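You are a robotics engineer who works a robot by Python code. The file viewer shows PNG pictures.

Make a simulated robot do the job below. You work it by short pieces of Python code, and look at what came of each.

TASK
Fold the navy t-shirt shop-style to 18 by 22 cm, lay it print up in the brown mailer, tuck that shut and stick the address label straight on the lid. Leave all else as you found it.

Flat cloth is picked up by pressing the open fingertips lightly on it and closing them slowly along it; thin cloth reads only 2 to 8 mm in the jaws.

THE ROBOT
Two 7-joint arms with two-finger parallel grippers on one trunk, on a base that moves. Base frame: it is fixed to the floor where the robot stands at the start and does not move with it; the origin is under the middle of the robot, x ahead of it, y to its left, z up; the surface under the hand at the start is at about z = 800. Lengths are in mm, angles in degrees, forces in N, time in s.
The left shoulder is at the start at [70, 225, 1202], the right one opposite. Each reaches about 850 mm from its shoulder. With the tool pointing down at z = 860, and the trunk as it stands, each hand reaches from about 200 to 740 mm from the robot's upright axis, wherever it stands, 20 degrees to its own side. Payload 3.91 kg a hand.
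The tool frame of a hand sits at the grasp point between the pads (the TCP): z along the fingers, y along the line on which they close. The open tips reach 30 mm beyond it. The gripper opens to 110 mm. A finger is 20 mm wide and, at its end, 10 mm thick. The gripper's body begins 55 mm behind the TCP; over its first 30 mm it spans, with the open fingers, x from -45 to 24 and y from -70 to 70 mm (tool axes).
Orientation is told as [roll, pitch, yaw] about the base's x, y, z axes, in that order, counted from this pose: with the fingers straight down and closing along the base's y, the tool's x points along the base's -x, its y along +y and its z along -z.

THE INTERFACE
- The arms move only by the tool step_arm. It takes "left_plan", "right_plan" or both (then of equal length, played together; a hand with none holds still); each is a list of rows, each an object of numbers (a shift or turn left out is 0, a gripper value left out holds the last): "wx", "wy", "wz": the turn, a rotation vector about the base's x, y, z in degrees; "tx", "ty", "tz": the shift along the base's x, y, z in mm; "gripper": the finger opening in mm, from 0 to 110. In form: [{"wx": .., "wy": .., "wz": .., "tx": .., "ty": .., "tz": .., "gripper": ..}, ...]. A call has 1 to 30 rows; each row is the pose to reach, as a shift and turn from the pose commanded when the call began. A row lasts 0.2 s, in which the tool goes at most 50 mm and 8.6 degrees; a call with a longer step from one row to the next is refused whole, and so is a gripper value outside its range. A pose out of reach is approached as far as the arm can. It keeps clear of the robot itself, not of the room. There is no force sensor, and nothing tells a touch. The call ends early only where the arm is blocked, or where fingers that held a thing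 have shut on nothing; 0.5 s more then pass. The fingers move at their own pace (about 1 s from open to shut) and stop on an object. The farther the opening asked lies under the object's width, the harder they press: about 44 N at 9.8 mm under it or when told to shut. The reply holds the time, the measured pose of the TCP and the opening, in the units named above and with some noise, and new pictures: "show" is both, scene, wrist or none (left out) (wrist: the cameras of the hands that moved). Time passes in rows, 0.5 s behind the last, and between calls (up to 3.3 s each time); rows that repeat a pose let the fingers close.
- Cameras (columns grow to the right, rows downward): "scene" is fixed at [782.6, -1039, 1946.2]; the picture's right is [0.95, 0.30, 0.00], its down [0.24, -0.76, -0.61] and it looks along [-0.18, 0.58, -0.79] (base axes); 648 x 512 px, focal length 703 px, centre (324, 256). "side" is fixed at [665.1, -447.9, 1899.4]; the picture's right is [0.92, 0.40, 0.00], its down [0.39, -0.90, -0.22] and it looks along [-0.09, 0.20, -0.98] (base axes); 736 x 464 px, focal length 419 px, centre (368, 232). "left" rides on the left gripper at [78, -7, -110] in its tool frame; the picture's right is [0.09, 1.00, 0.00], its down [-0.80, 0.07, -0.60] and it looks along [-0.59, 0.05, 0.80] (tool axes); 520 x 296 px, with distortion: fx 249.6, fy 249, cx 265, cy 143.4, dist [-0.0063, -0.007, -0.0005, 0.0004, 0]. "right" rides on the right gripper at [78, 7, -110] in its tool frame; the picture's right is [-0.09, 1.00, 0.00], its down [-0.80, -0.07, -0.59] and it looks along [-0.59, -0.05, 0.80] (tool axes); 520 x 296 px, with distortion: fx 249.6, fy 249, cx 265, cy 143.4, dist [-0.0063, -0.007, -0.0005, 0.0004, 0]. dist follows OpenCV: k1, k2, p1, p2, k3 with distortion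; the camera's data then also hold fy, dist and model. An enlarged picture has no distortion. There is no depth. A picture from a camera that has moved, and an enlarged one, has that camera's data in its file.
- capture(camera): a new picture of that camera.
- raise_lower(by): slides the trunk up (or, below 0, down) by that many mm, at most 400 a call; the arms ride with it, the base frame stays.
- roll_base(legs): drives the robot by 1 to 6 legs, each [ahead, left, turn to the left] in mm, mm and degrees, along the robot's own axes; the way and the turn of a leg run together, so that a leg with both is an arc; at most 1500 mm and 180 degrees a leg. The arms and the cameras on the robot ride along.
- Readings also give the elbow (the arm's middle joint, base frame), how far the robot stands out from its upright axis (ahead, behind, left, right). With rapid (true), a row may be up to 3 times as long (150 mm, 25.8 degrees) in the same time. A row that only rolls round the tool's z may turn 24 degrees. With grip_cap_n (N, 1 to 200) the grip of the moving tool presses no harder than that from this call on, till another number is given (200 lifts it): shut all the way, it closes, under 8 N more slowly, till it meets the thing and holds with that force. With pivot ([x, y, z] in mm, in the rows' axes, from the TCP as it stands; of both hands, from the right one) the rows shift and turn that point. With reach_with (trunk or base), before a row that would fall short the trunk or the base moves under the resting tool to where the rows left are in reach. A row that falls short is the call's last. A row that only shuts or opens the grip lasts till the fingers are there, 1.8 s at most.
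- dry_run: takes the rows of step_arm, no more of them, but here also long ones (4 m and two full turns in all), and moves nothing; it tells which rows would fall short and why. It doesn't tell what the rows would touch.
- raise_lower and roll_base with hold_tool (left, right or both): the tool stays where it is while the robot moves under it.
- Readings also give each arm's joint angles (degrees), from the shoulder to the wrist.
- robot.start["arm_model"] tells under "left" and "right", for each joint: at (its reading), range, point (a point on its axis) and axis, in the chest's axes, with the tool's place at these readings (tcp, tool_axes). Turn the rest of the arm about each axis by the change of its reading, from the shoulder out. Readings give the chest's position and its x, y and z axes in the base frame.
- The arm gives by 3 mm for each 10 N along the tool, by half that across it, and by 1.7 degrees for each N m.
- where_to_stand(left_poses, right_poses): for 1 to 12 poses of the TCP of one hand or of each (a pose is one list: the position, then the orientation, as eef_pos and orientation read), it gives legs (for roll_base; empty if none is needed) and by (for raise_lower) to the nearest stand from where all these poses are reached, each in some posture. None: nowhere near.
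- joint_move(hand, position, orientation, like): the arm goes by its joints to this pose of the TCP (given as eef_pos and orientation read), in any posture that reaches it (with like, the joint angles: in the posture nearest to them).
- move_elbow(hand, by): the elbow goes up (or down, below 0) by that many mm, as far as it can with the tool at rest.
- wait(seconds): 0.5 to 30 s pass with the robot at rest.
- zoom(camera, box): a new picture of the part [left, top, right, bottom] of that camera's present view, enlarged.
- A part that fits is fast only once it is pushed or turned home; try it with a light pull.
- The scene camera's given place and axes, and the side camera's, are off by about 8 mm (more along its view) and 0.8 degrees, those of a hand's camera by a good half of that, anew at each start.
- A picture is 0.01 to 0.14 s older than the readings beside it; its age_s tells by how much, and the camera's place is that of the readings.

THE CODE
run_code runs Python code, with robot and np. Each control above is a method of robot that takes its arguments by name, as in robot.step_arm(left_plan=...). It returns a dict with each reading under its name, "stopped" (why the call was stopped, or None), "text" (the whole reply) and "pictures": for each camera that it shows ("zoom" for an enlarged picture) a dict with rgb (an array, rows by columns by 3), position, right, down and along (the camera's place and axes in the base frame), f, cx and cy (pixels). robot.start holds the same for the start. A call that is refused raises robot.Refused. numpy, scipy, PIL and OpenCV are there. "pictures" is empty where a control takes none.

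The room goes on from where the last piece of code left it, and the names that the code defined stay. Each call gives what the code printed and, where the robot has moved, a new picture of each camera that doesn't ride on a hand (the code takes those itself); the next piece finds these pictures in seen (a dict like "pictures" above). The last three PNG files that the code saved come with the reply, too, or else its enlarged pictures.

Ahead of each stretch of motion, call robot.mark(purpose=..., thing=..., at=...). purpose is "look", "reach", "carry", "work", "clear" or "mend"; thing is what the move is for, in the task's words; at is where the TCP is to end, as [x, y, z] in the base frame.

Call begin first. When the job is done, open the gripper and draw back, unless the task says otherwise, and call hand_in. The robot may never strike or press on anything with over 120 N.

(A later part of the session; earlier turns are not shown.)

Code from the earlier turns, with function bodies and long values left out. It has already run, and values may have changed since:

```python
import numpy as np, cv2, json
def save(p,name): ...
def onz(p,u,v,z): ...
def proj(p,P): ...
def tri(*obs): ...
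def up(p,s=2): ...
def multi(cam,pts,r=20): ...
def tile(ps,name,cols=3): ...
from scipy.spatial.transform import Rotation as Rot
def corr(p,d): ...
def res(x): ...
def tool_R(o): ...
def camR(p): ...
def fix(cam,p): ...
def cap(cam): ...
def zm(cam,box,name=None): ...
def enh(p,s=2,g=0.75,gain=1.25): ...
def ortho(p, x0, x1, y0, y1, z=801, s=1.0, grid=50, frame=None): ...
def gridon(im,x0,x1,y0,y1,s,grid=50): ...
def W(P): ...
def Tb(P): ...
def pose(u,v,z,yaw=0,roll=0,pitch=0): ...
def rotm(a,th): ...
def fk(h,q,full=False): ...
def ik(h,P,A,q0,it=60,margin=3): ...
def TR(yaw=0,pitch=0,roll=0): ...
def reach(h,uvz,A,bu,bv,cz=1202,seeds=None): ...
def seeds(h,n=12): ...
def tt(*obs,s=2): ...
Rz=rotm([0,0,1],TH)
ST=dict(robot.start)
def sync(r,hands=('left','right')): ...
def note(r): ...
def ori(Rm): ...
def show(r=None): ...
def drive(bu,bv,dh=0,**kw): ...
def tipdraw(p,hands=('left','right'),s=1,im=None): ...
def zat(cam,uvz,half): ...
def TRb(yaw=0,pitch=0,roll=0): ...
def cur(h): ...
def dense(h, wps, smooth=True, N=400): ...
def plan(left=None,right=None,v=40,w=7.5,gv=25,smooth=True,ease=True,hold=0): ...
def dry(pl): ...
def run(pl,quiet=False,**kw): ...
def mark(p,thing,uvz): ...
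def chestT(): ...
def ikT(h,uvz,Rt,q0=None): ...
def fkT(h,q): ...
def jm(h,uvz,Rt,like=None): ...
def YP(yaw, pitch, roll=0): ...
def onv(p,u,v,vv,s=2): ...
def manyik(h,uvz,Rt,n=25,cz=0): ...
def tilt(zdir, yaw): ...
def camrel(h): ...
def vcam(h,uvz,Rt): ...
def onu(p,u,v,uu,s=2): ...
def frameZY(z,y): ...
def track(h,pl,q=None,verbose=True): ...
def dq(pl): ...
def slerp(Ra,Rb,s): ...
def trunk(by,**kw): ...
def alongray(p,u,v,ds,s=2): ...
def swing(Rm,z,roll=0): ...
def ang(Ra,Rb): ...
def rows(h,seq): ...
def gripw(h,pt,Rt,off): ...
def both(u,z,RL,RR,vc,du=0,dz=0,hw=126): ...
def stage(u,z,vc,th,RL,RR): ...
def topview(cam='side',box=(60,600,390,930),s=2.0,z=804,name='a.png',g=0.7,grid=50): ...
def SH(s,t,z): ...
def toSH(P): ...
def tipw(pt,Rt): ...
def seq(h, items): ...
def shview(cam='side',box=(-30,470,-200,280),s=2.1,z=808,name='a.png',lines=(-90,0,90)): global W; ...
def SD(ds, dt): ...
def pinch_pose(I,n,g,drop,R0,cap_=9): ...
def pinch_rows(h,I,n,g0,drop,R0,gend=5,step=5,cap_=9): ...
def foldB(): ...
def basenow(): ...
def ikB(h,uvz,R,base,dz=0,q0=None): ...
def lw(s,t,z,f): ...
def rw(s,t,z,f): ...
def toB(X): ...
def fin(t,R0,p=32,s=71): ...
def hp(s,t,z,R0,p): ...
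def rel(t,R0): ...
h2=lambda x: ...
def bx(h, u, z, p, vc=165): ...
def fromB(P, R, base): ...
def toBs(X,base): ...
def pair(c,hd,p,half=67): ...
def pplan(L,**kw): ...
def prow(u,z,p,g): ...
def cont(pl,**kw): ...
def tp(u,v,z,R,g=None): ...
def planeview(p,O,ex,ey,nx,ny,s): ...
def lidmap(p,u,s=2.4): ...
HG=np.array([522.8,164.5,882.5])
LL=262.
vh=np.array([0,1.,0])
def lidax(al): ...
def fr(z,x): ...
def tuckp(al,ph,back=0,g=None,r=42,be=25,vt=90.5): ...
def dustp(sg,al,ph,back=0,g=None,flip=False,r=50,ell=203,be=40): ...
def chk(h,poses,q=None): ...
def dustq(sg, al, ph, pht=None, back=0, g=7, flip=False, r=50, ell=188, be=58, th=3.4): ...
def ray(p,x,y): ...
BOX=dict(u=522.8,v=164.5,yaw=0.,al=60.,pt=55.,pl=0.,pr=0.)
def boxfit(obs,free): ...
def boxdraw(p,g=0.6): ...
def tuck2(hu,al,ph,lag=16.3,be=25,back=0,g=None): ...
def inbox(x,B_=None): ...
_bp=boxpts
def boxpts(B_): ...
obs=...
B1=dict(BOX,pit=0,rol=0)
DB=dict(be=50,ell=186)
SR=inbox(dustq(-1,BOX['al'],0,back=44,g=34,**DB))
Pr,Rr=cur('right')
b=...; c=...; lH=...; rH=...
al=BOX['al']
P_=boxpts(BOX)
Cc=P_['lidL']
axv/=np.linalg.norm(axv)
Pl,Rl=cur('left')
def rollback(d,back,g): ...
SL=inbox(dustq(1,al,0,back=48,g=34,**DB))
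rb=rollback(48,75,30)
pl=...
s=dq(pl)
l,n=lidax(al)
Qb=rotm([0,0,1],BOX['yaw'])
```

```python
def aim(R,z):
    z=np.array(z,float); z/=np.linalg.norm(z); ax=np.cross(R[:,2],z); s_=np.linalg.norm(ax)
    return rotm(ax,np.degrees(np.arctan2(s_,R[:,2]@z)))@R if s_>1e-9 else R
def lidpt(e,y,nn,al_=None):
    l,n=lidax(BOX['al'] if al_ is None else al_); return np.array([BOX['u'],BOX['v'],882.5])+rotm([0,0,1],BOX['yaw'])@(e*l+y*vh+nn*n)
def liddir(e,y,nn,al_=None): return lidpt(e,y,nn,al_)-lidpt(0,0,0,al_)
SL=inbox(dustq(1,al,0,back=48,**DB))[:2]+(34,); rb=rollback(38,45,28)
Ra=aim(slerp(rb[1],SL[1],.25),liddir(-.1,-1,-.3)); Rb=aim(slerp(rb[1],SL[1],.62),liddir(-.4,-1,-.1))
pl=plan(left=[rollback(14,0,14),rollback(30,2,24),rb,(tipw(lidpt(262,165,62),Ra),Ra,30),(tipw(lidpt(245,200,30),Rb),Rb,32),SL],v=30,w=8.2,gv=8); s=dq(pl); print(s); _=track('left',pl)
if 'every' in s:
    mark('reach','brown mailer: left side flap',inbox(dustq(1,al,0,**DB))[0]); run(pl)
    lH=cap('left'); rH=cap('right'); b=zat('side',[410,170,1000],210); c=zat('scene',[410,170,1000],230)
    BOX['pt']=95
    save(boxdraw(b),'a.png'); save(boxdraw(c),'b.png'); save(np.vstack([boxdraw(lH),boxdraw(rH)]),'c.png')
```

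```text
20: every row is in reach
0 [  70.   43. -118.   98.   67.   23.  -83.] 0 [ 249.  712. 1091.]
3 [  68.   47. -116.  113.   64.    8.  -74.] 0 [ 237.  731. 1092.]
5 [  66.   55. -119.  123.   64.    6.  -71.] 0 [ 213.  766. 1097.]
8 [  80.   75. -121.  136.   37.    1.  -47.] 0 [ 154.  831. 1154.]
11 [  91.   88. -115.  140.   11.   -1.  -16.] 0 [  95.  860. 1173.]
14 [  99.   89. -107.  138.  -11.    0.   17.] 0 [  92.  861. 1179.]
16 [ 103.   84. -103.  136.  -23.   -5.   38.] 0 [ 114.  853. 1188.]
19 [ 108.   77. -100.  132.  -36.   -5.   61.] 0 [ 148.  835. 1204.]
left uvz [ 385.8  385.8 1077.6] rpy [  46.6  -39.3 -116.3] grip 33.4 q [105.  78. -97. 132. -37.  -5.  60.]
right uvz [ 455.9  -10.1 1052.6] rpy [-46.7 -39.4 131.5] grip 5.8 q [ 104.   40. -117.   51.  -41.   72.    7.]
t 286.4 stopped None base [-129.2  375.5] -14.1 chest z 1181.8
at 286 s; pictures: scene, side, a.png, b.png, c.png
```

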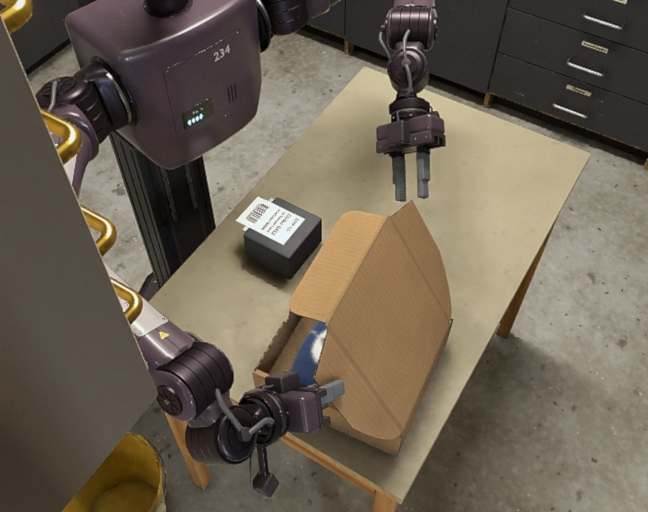

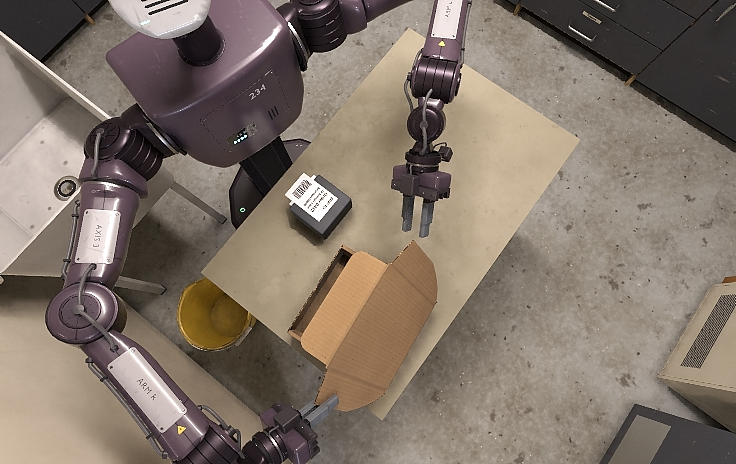

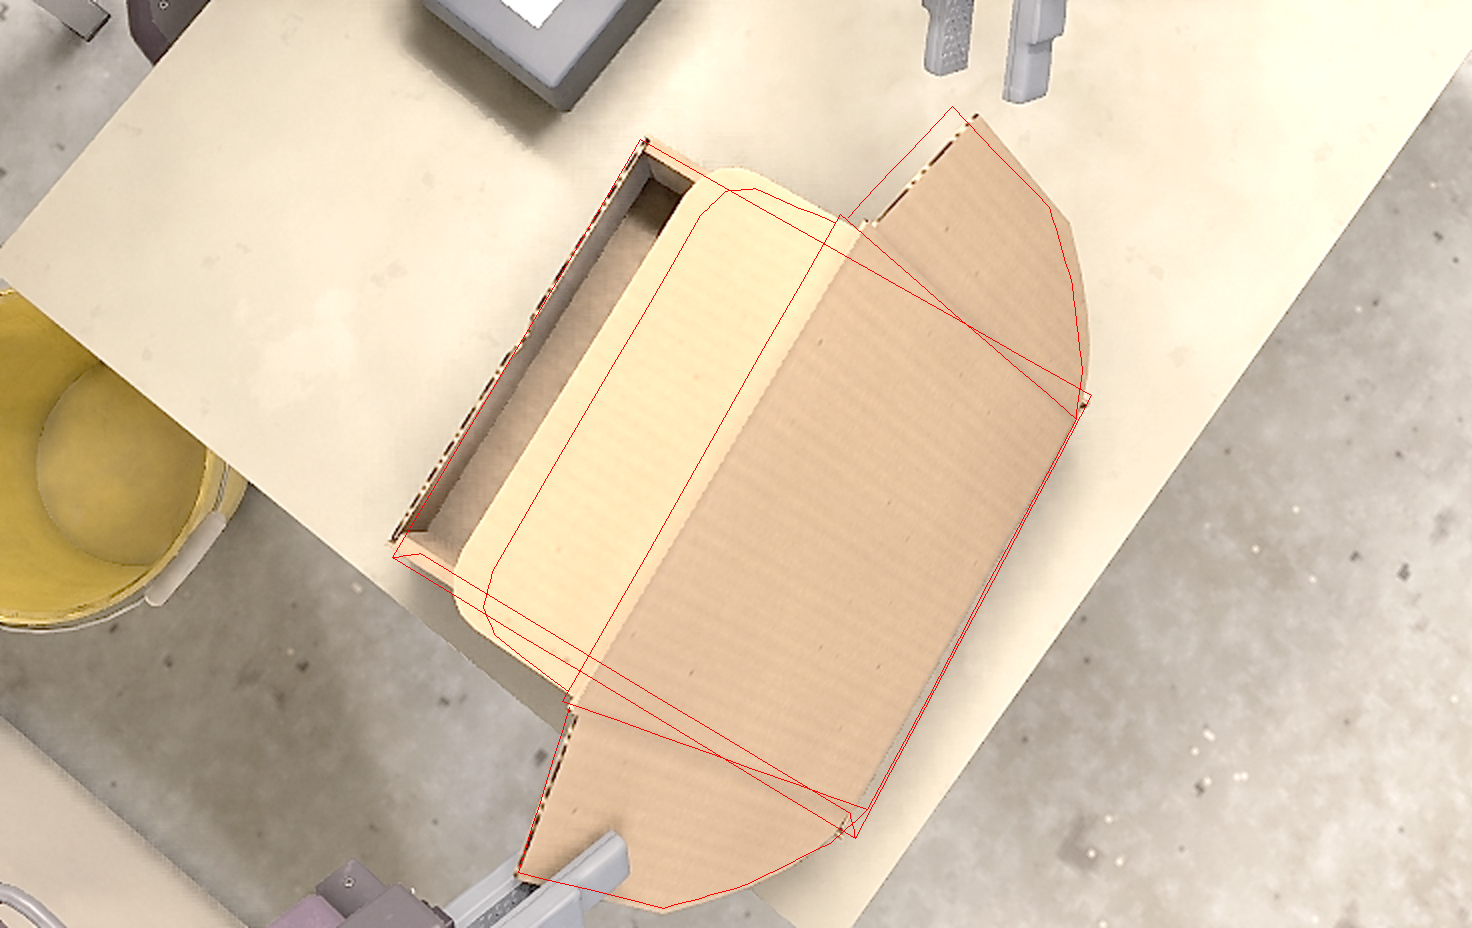

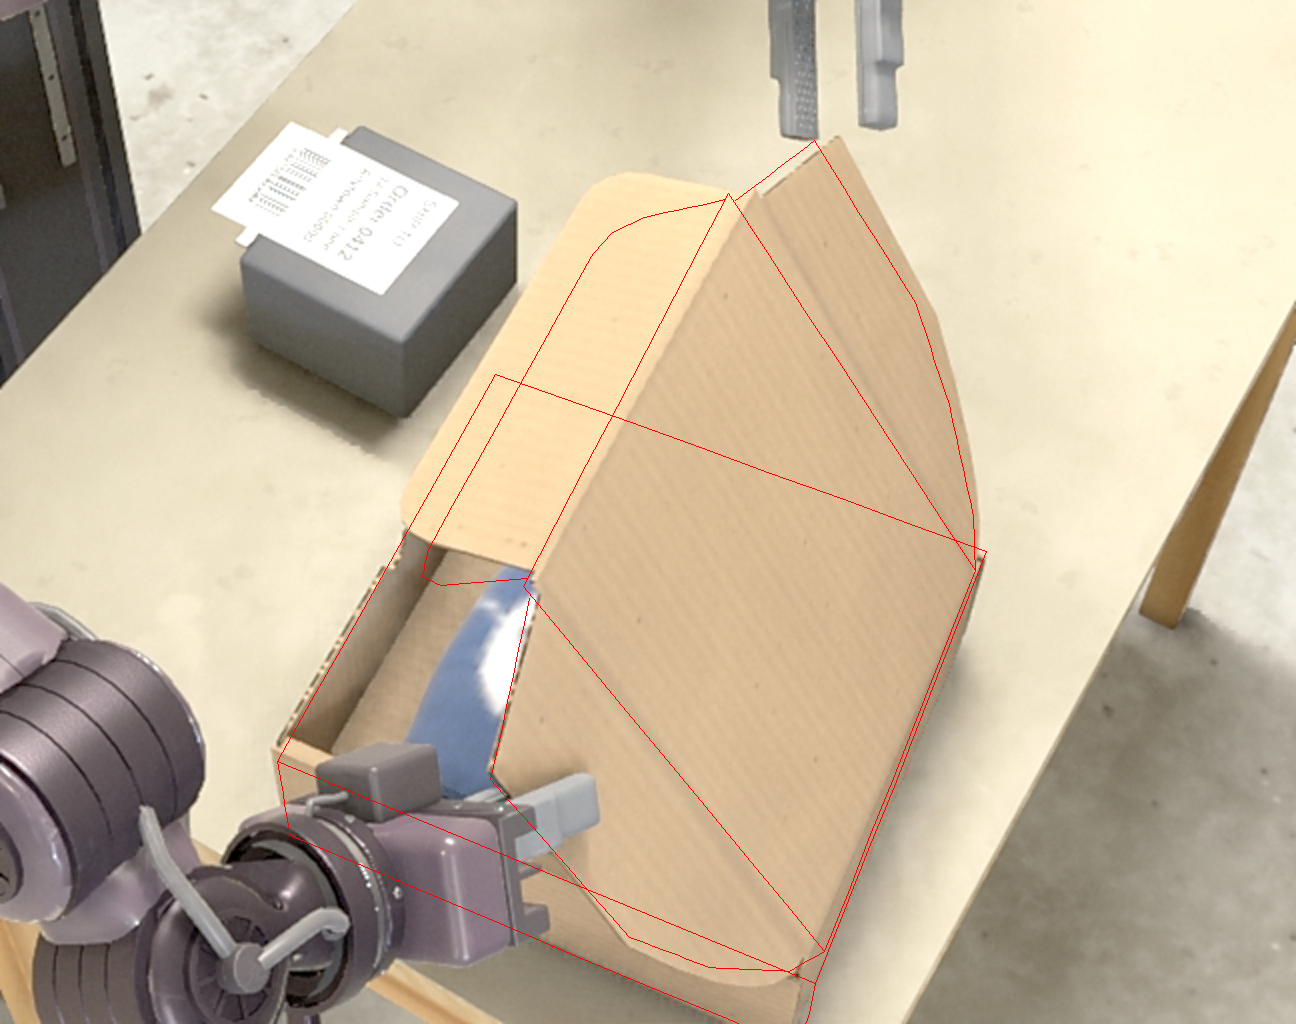

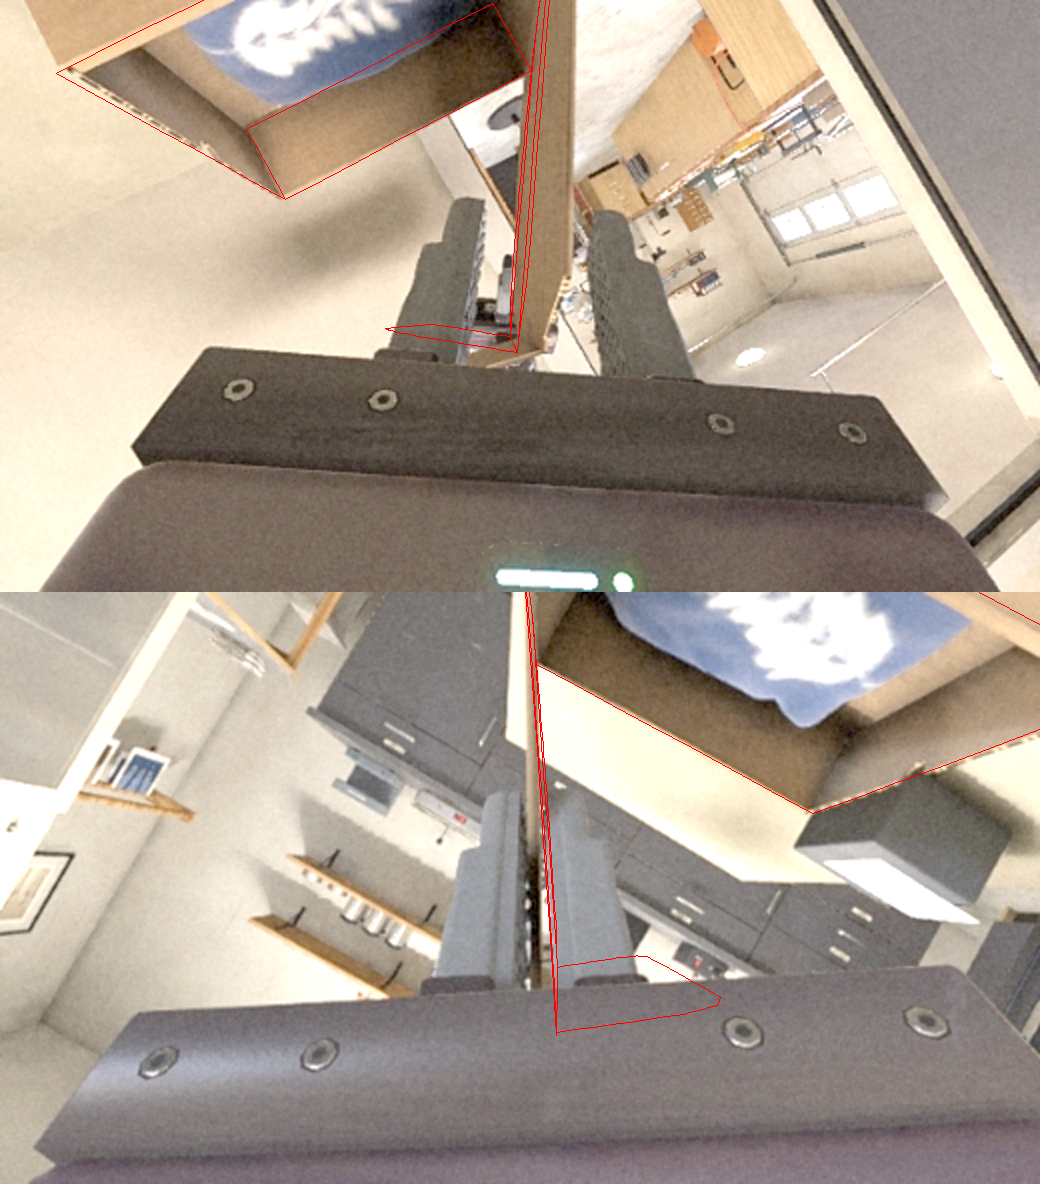

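```python
obs=[(b,dict(fL=(645,135),fR=(388,544),bL=(1089,403),bR=(840,836),lidL=(864,221),lidR=(569,706),dL=(977,115),dR=(515,874),tL=(712,170),tR=(455,600))),(c,dict(fR=(273,745),lidL=(752,189),lidR=(534,582),dL=(835,138),dR=(489,770),bL=(985,557),tL=(622,173),tR=(402,505))),(lH,dict(fL=(58,69),dL=(567,277))),(rH,dict(fL=(810,812-592)))]
BOX['pt']=65; boxfit(obs,['u','v','yaw','al','pt','pl','pr','pit'])
save(boxdraw(b),'a.png'); save(boxdraw(c),'b.png')
```

```text
{'u': 544.5, 'v': 181.4, 'yaw': 5.9, 'al': 58.9, 'pt': 66.4, 'pl': 1.6, 'pr': 3.7, 'pit': 0.4, 'rol': 0.0} rms 1.53 max 4.9
at 286 s; pictures: a.png, b.png
```

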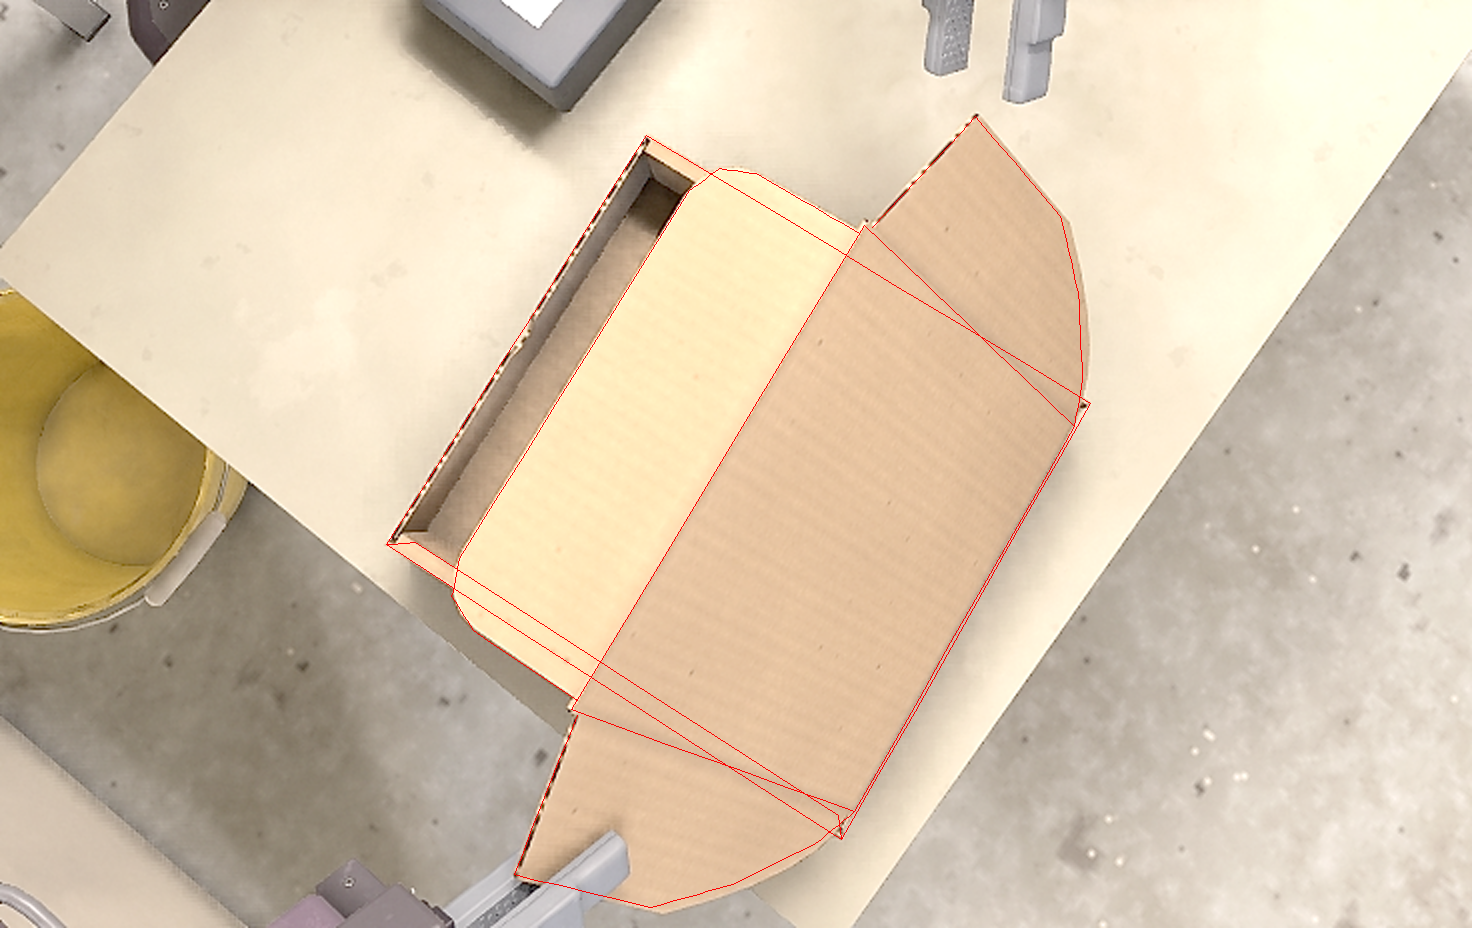

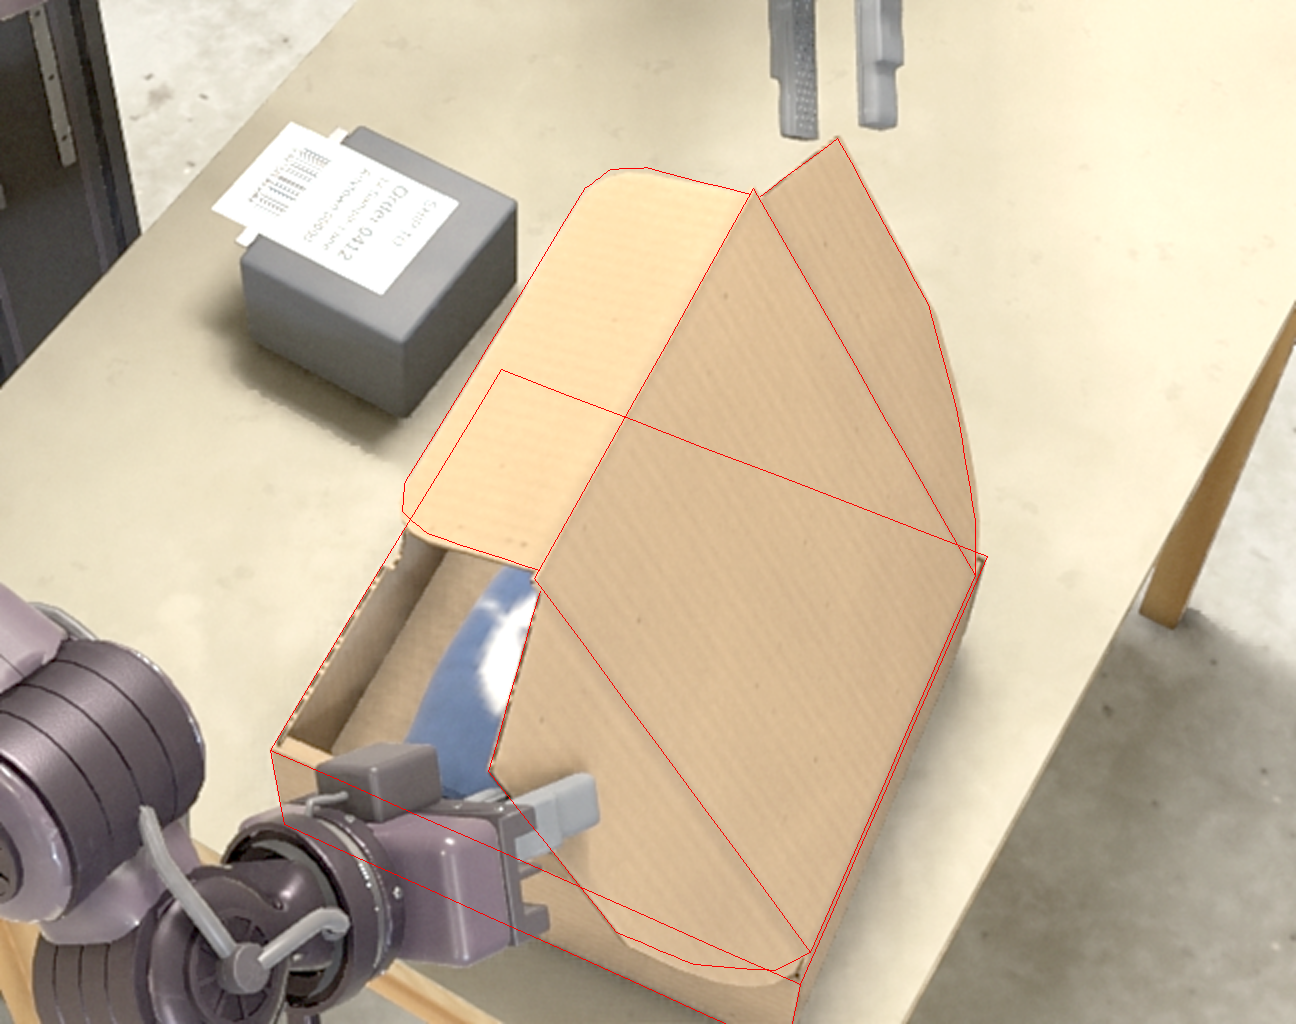

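```python
BOX.update(pit=0,al=58.5)
def boxcloud(x0,x1,y0,y1,z0,z1,st=7):
    g=[np.linspace(a_,b_,max(2,int(np.ceil((b_-a_)/st))+1)) for a_,b_ in((x0,x1),(y0,y1),(z0,z1))]; G=np.stack(np.meshgrid(*g,indexing='ij'),-1); m=np.zeros(G.shape[:3],bool); m[[0,-1]]=1; m[:,[0,-1]]=1; m[:,:,[0,-1]]=1; return G[m]
_th=np.radians(np.arange(0,360,12))
def handcloud(h,g):
    o={'fing':np.vstack([boxcloud(-10,10,g/2,g/2+t_,z0,z1,4)*[1,s_,1] for s_ in(1,-1) for t_,z0,z1 in((10,13,30),(16,-55,13))])}
    o['body']=np.vstack([boxcloud(-24,24,-70,70,-115,-55),boxcloud(-45,-24,-22,22,-115,-62)])
    o['wrist']=np.array([[rr*np.cos(t_),rr*np.sin(t_),z] for z,rr in[(-118,45),(-130,45),(-145,52),(-165,58),(-190,58),(-215,58),(-240,45)] for t_ in _th])
    cy=-7 if h=='left' else 7
    o['cam']=np.vstack([boxcloud(-17,17,-17,17,-26,3)@rotm([0,1,0],-36).T+[78,cy,-110],boxcloud(45,80,cy-7,cy+7,-140,-125)])
    return o
def sdbox(P,lo,hi):
    lo=np.array(lo,float); hi=np.array(hi,float); q=np.abs(P-(lo+hi)/2)-(hi-lo)/2; return np.linalg.norm(np.maximum(q,0),axis=1)+np.minimum(q.max(1),0)
def obstacles(P,B_):
    d={'table':sdbox(P,[0,0,700],[598,926,801.4]),'disp':np.minimum(sdbox(P,[92,265,801],[205,392,877]),sdbox(P,[67,288,875],[100,366,878]))}
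    X=(P-[B_['u'],B_['v'],882.5])@rotm([0,0,1],B_['yaw'])
    d['wall']=np.min([sdbox(X,[-268.6,-124.3,-81],[-265.4,124.3,-2.5]),sdbox(X,[-268,112.8,-81],[1.5,124.3,-2.5]),sdbox(X,[-268,-124.3,-81],[1.5,-112.8,-2.5]),sdbox(X,[-1.7,-124,-81],[1.7,124,0])],0)
    l,n=lidax(B_['al']); Y=np.c_[X@l,X[:,1],X@n]; d['lid']=sdbox(Y,[0,-111,-1.7],[LL+1.7,111,1.7])
    p=np.radians(B_['pt']); r_=(Y[:,0]-LL)*np.cos(p)+Y[:,2]*np.sin(p); w_=-(Y[:,0]-LL)*np.sin(p)+Y[:,2]*np.cos(p); Z=np.c_[r_,Y[:,1],w_]
    d['tuck']=np.maximum(sdbox(Z,[0,-107,-1.7],[70.5,107,1.7]),(r_+np.abs(Y[:,1])-165.6)/1.414)
    for sg,k in((1,'pl'),(-1,'pr')):
        p=np.radians(B_[k]); y=sg*Y[:,1]-109.5; r_=y*np.cos(p)+Y[:,2]*np.sin(p); w_=-y*np.sin(p)+Y[:,2]*np.cos(p)
        d[k]=np.max([sdbox(np.c_[Y[:,0],r_,w_],[8,0,-1.7],[256,70.5,1.7]),((Y[:,0]-256)*70.5+r_*27)/75.5,(r_-20-0.5*Y[:,0])/1.12],0)
    return d
def clear(h,pose_,B_,lim=12):
    P,R,g=pose_; out=[]
    for k,cl in handcloud(h,g).items():
        for o,d in obstacles(cl@R.T+P,B_).items():
            if d.min()<lim: out.append(f'{k}-{o}:{d.min():.0f}')
    return ' '.join(out)
def dust3(sg,B_,th,g,be=50,off=0,rK=43.6,eK=193.7):
    ph=B_['pl' if sg>0 else 'pr']; l,n=lidax(B_['al']); R=dustp(sg,B_['al'],th,be=be)[1]
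    rh=lambda p:np.cos(np.radians(p))*sg*vh+np.sin(np.radians(p))*n; out=lambda p:np.sin(np.radians(p))*sg*vh-np.cos(np.radians(p))*n
    K=HG+sg*109.5*vh+eK*l+rK*rh(ph)+(1.7+off+27*np.sin(np.radians(max(0,th-ph))))*out(ph)
    return inbox((K+10*R[:,0]-30*R[:,2]-g/2*out(th),R,g),B_)
B0=dict(BOX); Pr,Rr=cur('right'); print('right now',Pr.round(1),'model',dust3(-1,B0,3,5.7)[0].round(1),np.round(Rr.T@(dust3(-1,B0,3,5.7)[0]-Pr),1))
def BB(f,al,ph,T=(532,170,0)): return dict(B0,u=B0['u']+f*(T[0]-B0['u']),v=B0['v']+f*(T[1]-B0['v']),yaw=B0['yaw']+f*(T[2]-B0['yaw']),al=al,pl=ph,pr=ph)
KEY=[(BB(0,58.5,2),2,6,50,3,5.7,50),(BB(0,58,22),28,6,50,27,5.7,50),(BB(.6,57,42),48,6,50,47,5.7,50),(BB(1,56,60),66,6,50,65,5.7,49),(BB(1,55,72),64,16,50,76,5.7,48),(BB(1,53,86),55,26,50,89,5.7,47),(BB(1,50,97),45,34,50,99,5.7,46),(BB(1,42,98),28,38,50,100,5.7,44),(BB(1,32,98),15,38,50,100,5.7,43)]
ql=qr=None
for B_,tl,gl,bl,tr_,gr,br in KEY:
    a_=dust3(1,B_,tl,gl,bl); b_=dust3(-1,B_,tr_,gr,br); ql,el=ikT('left',*a_[:2],ql); qr,er=ikT('right',*b_[:2],qr)
    print(B_['al'],B_['pl'],'L',ql.round(),round(el),clear('left',a_,B_),'| R',qr.round(),round(er),clear('right',b_,B_),fkT('left',ql)[2][3].round())
```

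```text
right now [ 455.3  -10.6 1052.3] model [ 451.9  -11.5 1054.7] [-2.8  1.6 -2.9]
58.5 2 L [101.  67. -99. 123. -32.  -7.  61.] 0 fing-pl:0 | R [ 104.   41. -114.   52.  -43.   70.   10.] 0 fing-pr:0 [ 189.  806. 1204.]
58 22 L [  92.   67. -103.  134.  -12.  -40.   68.] 0 fing-pl:-0 | R [ 81.  62. -82.  79. -33.  44.  31.] 0 fing-pr:-0 [ 193.  804. 1181.]
57 42 L [  86.   54. -118.  135.   36.  -61.   44.] 0 fing-pl:-0 | R [ 60.  77. -72. 104.  -8.  21.  53.] 0 fing-pr:-0 [ 234.  759. 1159.]
56 60 L [ 115.   23. -144.  131.   26.  -89.   98.] 0 fing-pl:-0 | R [ 51.  82. -74. 119.   9.  -3.  61.] 0 fing-pr:-0 [ 275.  620. 1283.]
55 72 L [ 114.   19. -144.  130.   25.  -90.  100.] 0 fing-pl:0 | R [ 48.  80. -76. 124.  18. -17.  63.] 0 fing-pr:0 [ 278.  599. 1283.]
53 86 L [ 118.   16. -144.  131.    4.  -85.  116.] 0 fing-pl:0 | R [ 43.  74. -79. 128.  33. -31.  58.] 0 fing-pr:0 [ 269.  586. 1305.]
50 97 L [ 124.    4. -144.  131.  -30.  -81.  151.] 0 fing-pl:0 | R [ 39.  65. -81. 127.  50. -37.  49.] 0 fing-pr:0 [ 248.  526. 1336.]
42 98 L [ 118.   -5. -144.  129.  -61.  -88.  169.] 19 fing-pl:0 | R [ 34.  61. -85. 123.  62. -27.  44.] 0 fing-pr:0 [ 249.  475. 1306.]
32 98 L [ 106.   -3. -144.  125.  -81.  -97.  169.] 27 fing-pl:0 | R [ 29.  55. -88. 113.  73. -12.  45.] 0 fing-pr:0 body-tuck:11 cam-table:4 [ 271.  478. 1248.]
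at 286 s; pictures: none, as the robot has not moved
```

```python
import inspect
from PIL import Image
a=robot.capture(camera='scene')['pictures']['scene']['rgb']; b=robot.capture(camera='side')['pictures']['side']['rgb']
l=robot.capture(camera='left')['pictures']['left']['rgb']; r=robot.capture(camera='right')['pictures']['right']['rgb']
Image.fromarray(a).resize((1296,1024)).save('a.png'); Image.fromarray(b).resize((1472,928)).save('b.png')
Image.fromarray(np.vstack([l,r])).resize((1040,1184)).save('c.png')
```

```text
at 286 s; pictures: a.png, b.png, c.png
```

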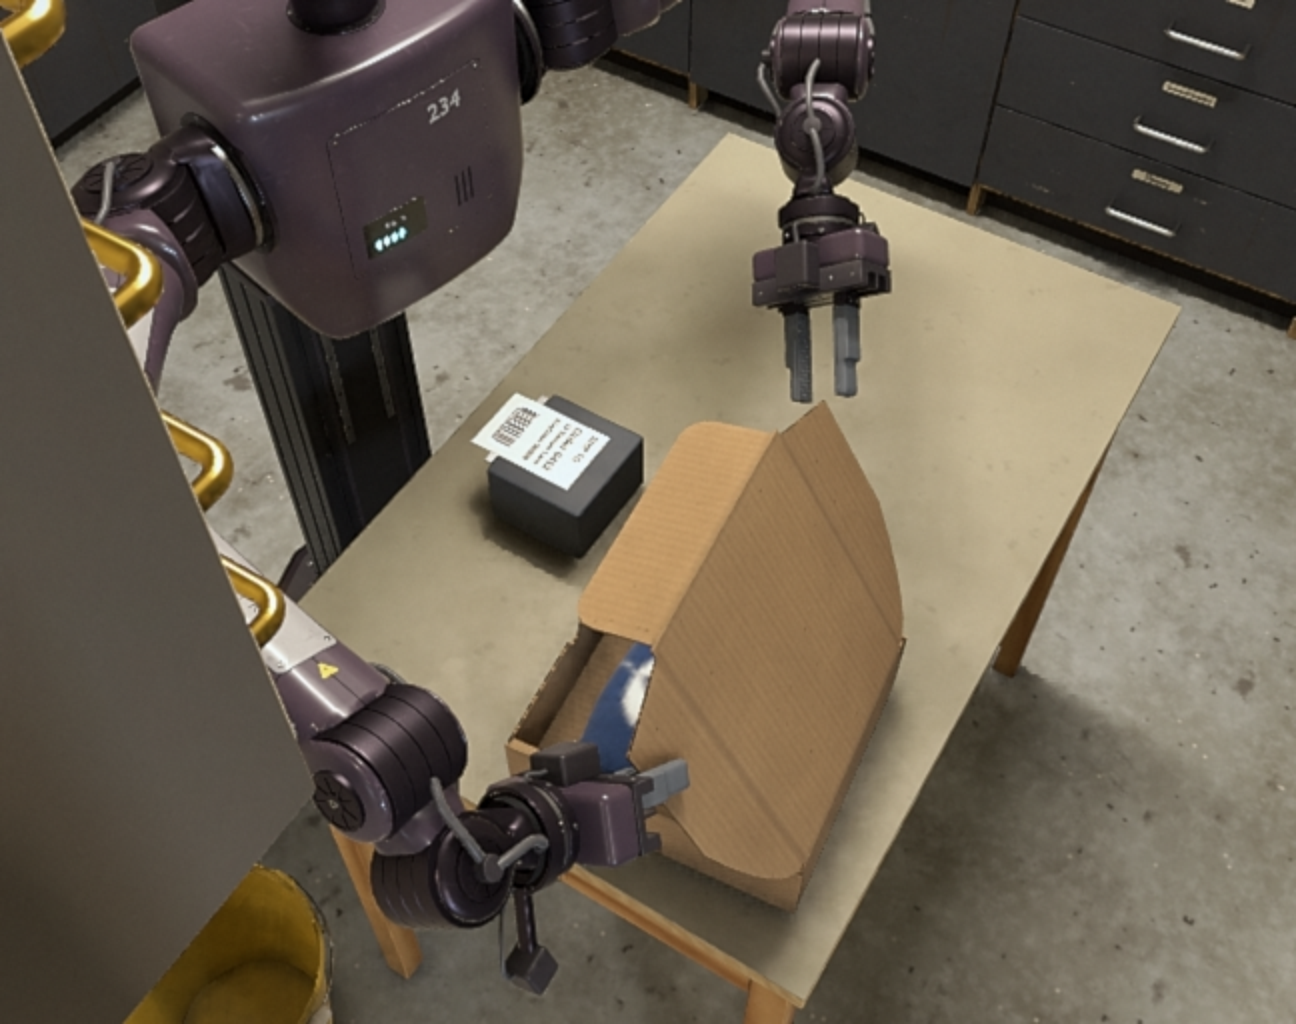

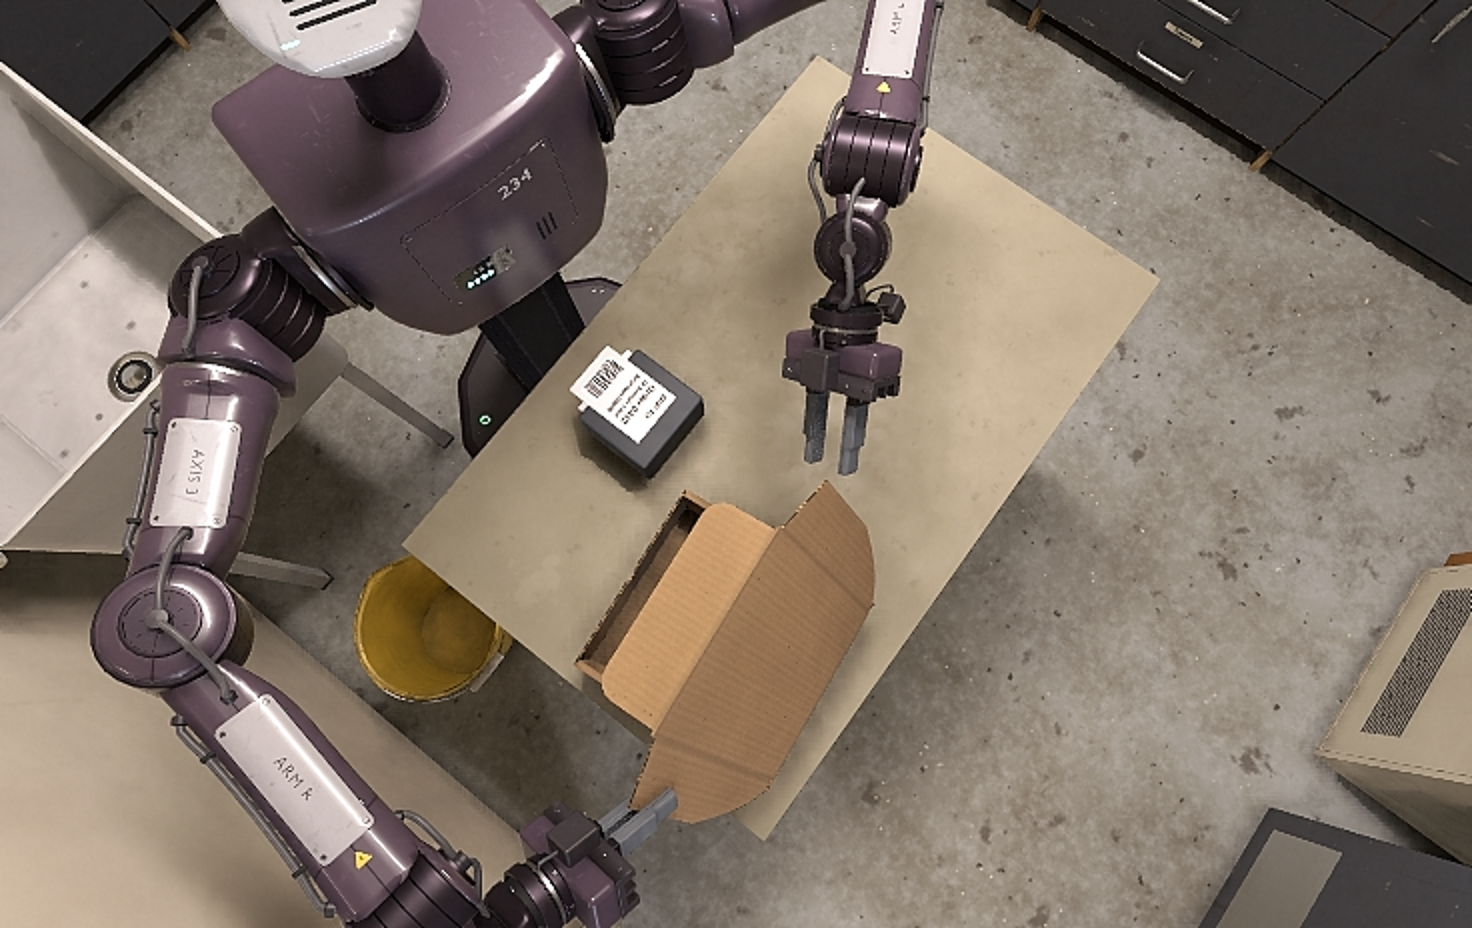

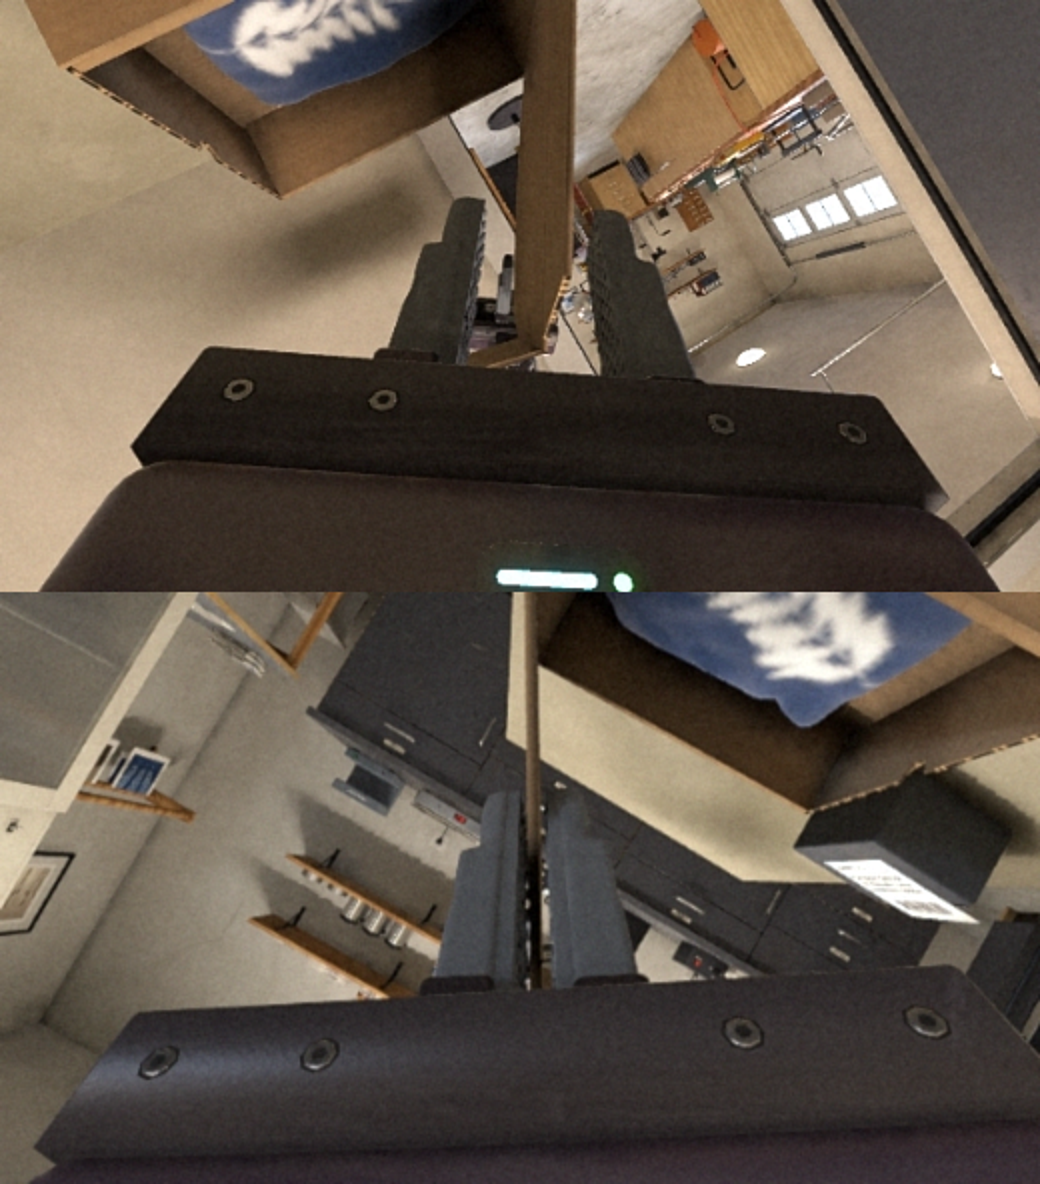

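```python
def keypath(KEY,step=5.0,dR=np.zeros(3),dL=np.zeros(3)):
    out=[]
    for a,b in zip(KEY[:-1],KEY[1:]):
        m=max(abs(b[1]-a[1])+abs(b[0]['al']-a[0]['al'])*0.5,abs(b[4]-a[4]),abs(b[0]['al']-a[0]['al'])*2,abs(b[0]['pl']-a[0]['pl']))
        n=max(1,int(np.ceil(m/step)))
        for i in range(1,n+1):
            f=i/n; B={k:a[0][k]+f*(b[0][k]-a[0][k]) for k in a[0]}
            out.append((B,)+tuple(a[j]+f*(b[j]-a[j]) for j in range(1,len(a))))
    return out
def kposes(k):
    return dust3(1,k[0],k[1],k[2],k[3]),dust3(-1,k[0],k[4],k[5],k[6])
def topl(ks):
    L=[];R_=[]
    for k in ks:
        a,b=kposes(k); L.append((W(a[0]),Rz@a[1],float(a[2]))); R_.append((W(b[0]),Rz@b[1],float(b[2])))
    return {'left':L,'right':R_}
ks=[KEY[0]]+keypath(KEY)
pl=topl(ks); print(len(ks))
print(dq({'left':pl['left']})); print(dq({'right':pl['right']}))
t=robot.dry_run(left_plan=rows('left',pl['left'][:30]))['text']; print(t)
o=track('left',pl)
for k,(q,e) in zip(ks,o): print(round(k[0]['al']),round(k[0]['pl']),round(k[1]),q.round(),round(e),fkT('left',q)[2][3].round(),fkT('left',q)[2][5].round())
print(fkT('left',ST['left_joint angles'])[2].round())
```

```text
34
34: every row is in reach
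34: every row is in reach
every row is in reach
0 [101.  67. -99. 123. -32.  -7.  61.] 0 [ 189.  806. 1204.]
5 [  93.   68. -102.  133.  -17.  -34.   68.] 0 [ 188.  808. 1185.]
9 [  86.   62. -108.  136.   10.  -54.   58.] 0 [ 209.  788. 1163.]
14 [ 45.  36. -90. 129.  81. -54. -11.] 0 [ 207.  689. 1000.]
19 [ 32.  29. -81. 126.  77. -45. -19.] 0 [167. 668. 952.]
24 [ 35.  41. -84. 129.  56. -44.  -8.] 0 [175. 719. 987.]
28 [ 38.  50. -87. 130.  43. -36.  -4.] 0 [ 172.  758. 1020.]
33 [ 40.  56. -91. 128.  36. -26. -14.] 0 [ 167.  779. 1040.]
58 2 2 [101.  67. -99. 123. -32.  -7.  61.] 0 [ 189.  806. 1204.] [ 333.  489. 1157.]
58 5 6 [ 100.   68. -100.  125.  -29.  -12.   63.] 0 [ 186.  809. 1200.] [ 320.  487. 1149.]
58 9 11 [  98.   69. -100.  128.  -26.  -17.   65.] 0 [ 184.  811. 1196.] [ 307.  483. 1141.]
58 12 15 [  97.   69. -101.  130.  -23.  -23.   66.] 0 [ 184.  811. 1193.] [ 294.  478. 1132.]
58 15 19 [  95.   68. -101.  132.  -20.  -29.   67.] 0 [ 185.  810. 1189.] [ 282.  473. 1124.]
58 19 24 [  93.   68. -102.  133.  -17.  -34.   68.] 0 [ 188.  808. 1185.] [ 270.  466. 1117.]
58 22 28 [  92.   67. -103.  134.  -12.  -40.   68.] 0 [ 193.  804. 1181.] [ 259.  458. 1109.]
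58 26 32 [  90.   65. -104.  135.   -7.  -45.   66.] 0 [ 197.  800. 1175.] [ 249.  452. 1101.]
58 30 36 [  88.   64. -106.  136.    0.  -49.   63.] 0 [ 202.  795. 1170.] [ 240.  445. 1093.]
57 34 40 [  86.   62. -108.  136.   10.  -54.   58.] 0 [ 209.  788. 1163.] [ 232.  438. 1086.]
57 38 44 [  84.   59. -111.  135.   21.  -57.   51.] 0 [ 218.  778. 1157.] [ 224.  430. 1079.]
57 42 48 [  84.   55. -116.  135.   37.  -60.   43.] 0 [ 232.  760. 1153.] [ 216.  421. 1071.]
57 46 52 [  85.   47. -123.  133.   58.  -64.   31.] 0 [ 254.  727. 1152.] [ 207.  410. 1064.]
56 51 57 [  80.   39. -123.  130.   81.  -66.   14.] 0 [ 269.  689. 1129.] [ 200.  399. 1057.]
56 56 62 [ 45.  36. -90. 129.  81. -54. -11.] 0 [ 207.  689. 1000.] [ 193.  387. 1050.]
56 60 66 [ 32.  29. -78. 127.  81. -47. -20.] 0 [167. 666. 951.] [ 186.  374. 1044.]
56 64 65 [ 31.  28. -79. 126.  81. -46. -21.] 0 [165. 662. 949.] [ 183.  370. 1041.]
55 68 65 [ 31.  27. -79. 126.  81. -45. -21.] 0 [165. 659. 947.] [ 181.  367. 1038.]
55 72 64 [ 31.  27. -80. 126.  81. -45. -21.] 0 [165. 658. 947.] [ 179.  364. 1035.]
54 77 61 [ 32.  29. -81. 126.  77. -45. -19.] 0 [167. 668. 952.] [ 179.  367. 1032.]
54 81 58 [ 32.  31. -82. 127.  73. -45. -17.] 0 [169. 678. 957.] [ 179.  371. 1029.]
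53 86 55 [ 33.  33. -82. 127.  70. -45. -15.] 0 [171. 687. 964.] [ 180.  374. 1027.]
52 90 52 [ 34.  36. -83. 128.  65. -45. -12.] 0 [172. 699. 971.] [ 181.  379. 1024.]
51 93 48 [ 34.  39. -83. 128.  61. -44. -10.] 0 [174. 709. 979.] [ 182.  383. 1021.]
50 97 45 [ 35.  41. -84. 129.  56. -44.  -8.] 0 [175. 719. 987.] [ 184.  387. 1018.]
48 97 42 [ 36.  44. -85. 129.  53. -42.  -6.] 0 [174. 731. 995.] [ 185.  395. 1013.]
47 97 38 [ 37.  46. -85. 130.  49. -40.  -5.] 0 [ 174.  741. 1004.] [ 187.  402. 1008.]
45 98 35 [ 37.  48. -86. 130.  46. -38.  -5.] 0 [ 173.  750. 1012.] [ 189.  409. 1003.]
44 98 31 [ 38.  50. -87. 130.  43. -36.  -4.] 0 [ 172.  758. 1020.] [191. 415. 999.]
42 98 28 [ 39.  52. -87. 130.  40. -35.  -5.] 0 [ 172.  765. 1027.] [193. 421. 996.]
40 98 25 [ 39.  53. -88. 130.  39. -32.  -7.] 0 [ 170.  770. 1031.] [194. 426. 988.]
37 98 22 [ 39.  54. -89. 129.  38. -30.  -9.] 0 [ 169.  774. 1034.] [195. 431. 980.]
34 98 18 [ 40.  55. -90. 128.  37. -28. -12.] 0 [ 168.  777. 1037.] [196. 435. 972.]
32 98 15 [ 40.  56. -91. 128.  36. -26. -14.] 0 [ 167.  779. 1040.] [198. 439. 965.]
[[ -22.  509. 1182.]
 [  -5.  577. 1182.]
 [  34.  658. 1187.]
 [ 144.  838. 1201.]
 [ 266.  580. 1220.]
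 [ 295.  524. 1180.]
 [ 320.  485. 1151.]]
at 286 s; pictures: scene, side
```

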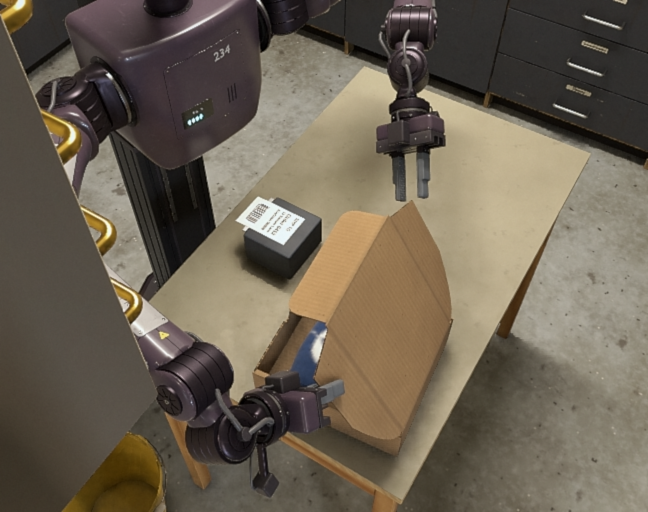

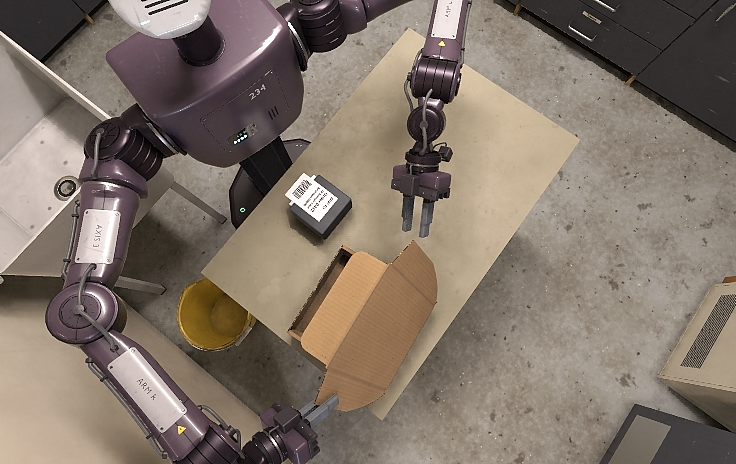

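```python
P0,R0=cur('left'); T=dust3(1,BOX,2,6)
print(P0.round(1),T[0].round(1),(R0.T@(T[0]-P0)).round(1),np.degrees(Rot.from_matrix(R0.T@T[1]).as_rotvec()).round(1))
Pr,Rr=cur('right'); Tr=dust3(-1,BOX,3,5.7); print((Rr.T@(Tr[0]-Pr)).round(1),np.degrees(Rot.from_matrix(Rr.T@Tr[1]).as_rotvec()).round(1))
pL=cap('left'); pS=cap('side'); pC=cap('scene')
save(boxdraw(pL),'a.png')
save(boxdraw(zat('side',[430,170,980],230)),'b.png'); save(boxdraw(zat('scene',[430,170,950],230)),'c.png')
```

```text
[ 385.3  385.4 1077.8] [ 416.2  351.5 1055.8] [ 1.   9.2 49.9] [ 1.3 -0.8 -2.5]
[-2.8  1.6 -2.9] [1.6 1.  4.9]
at 286 s; pictures: a.png, b.png, c.png
```

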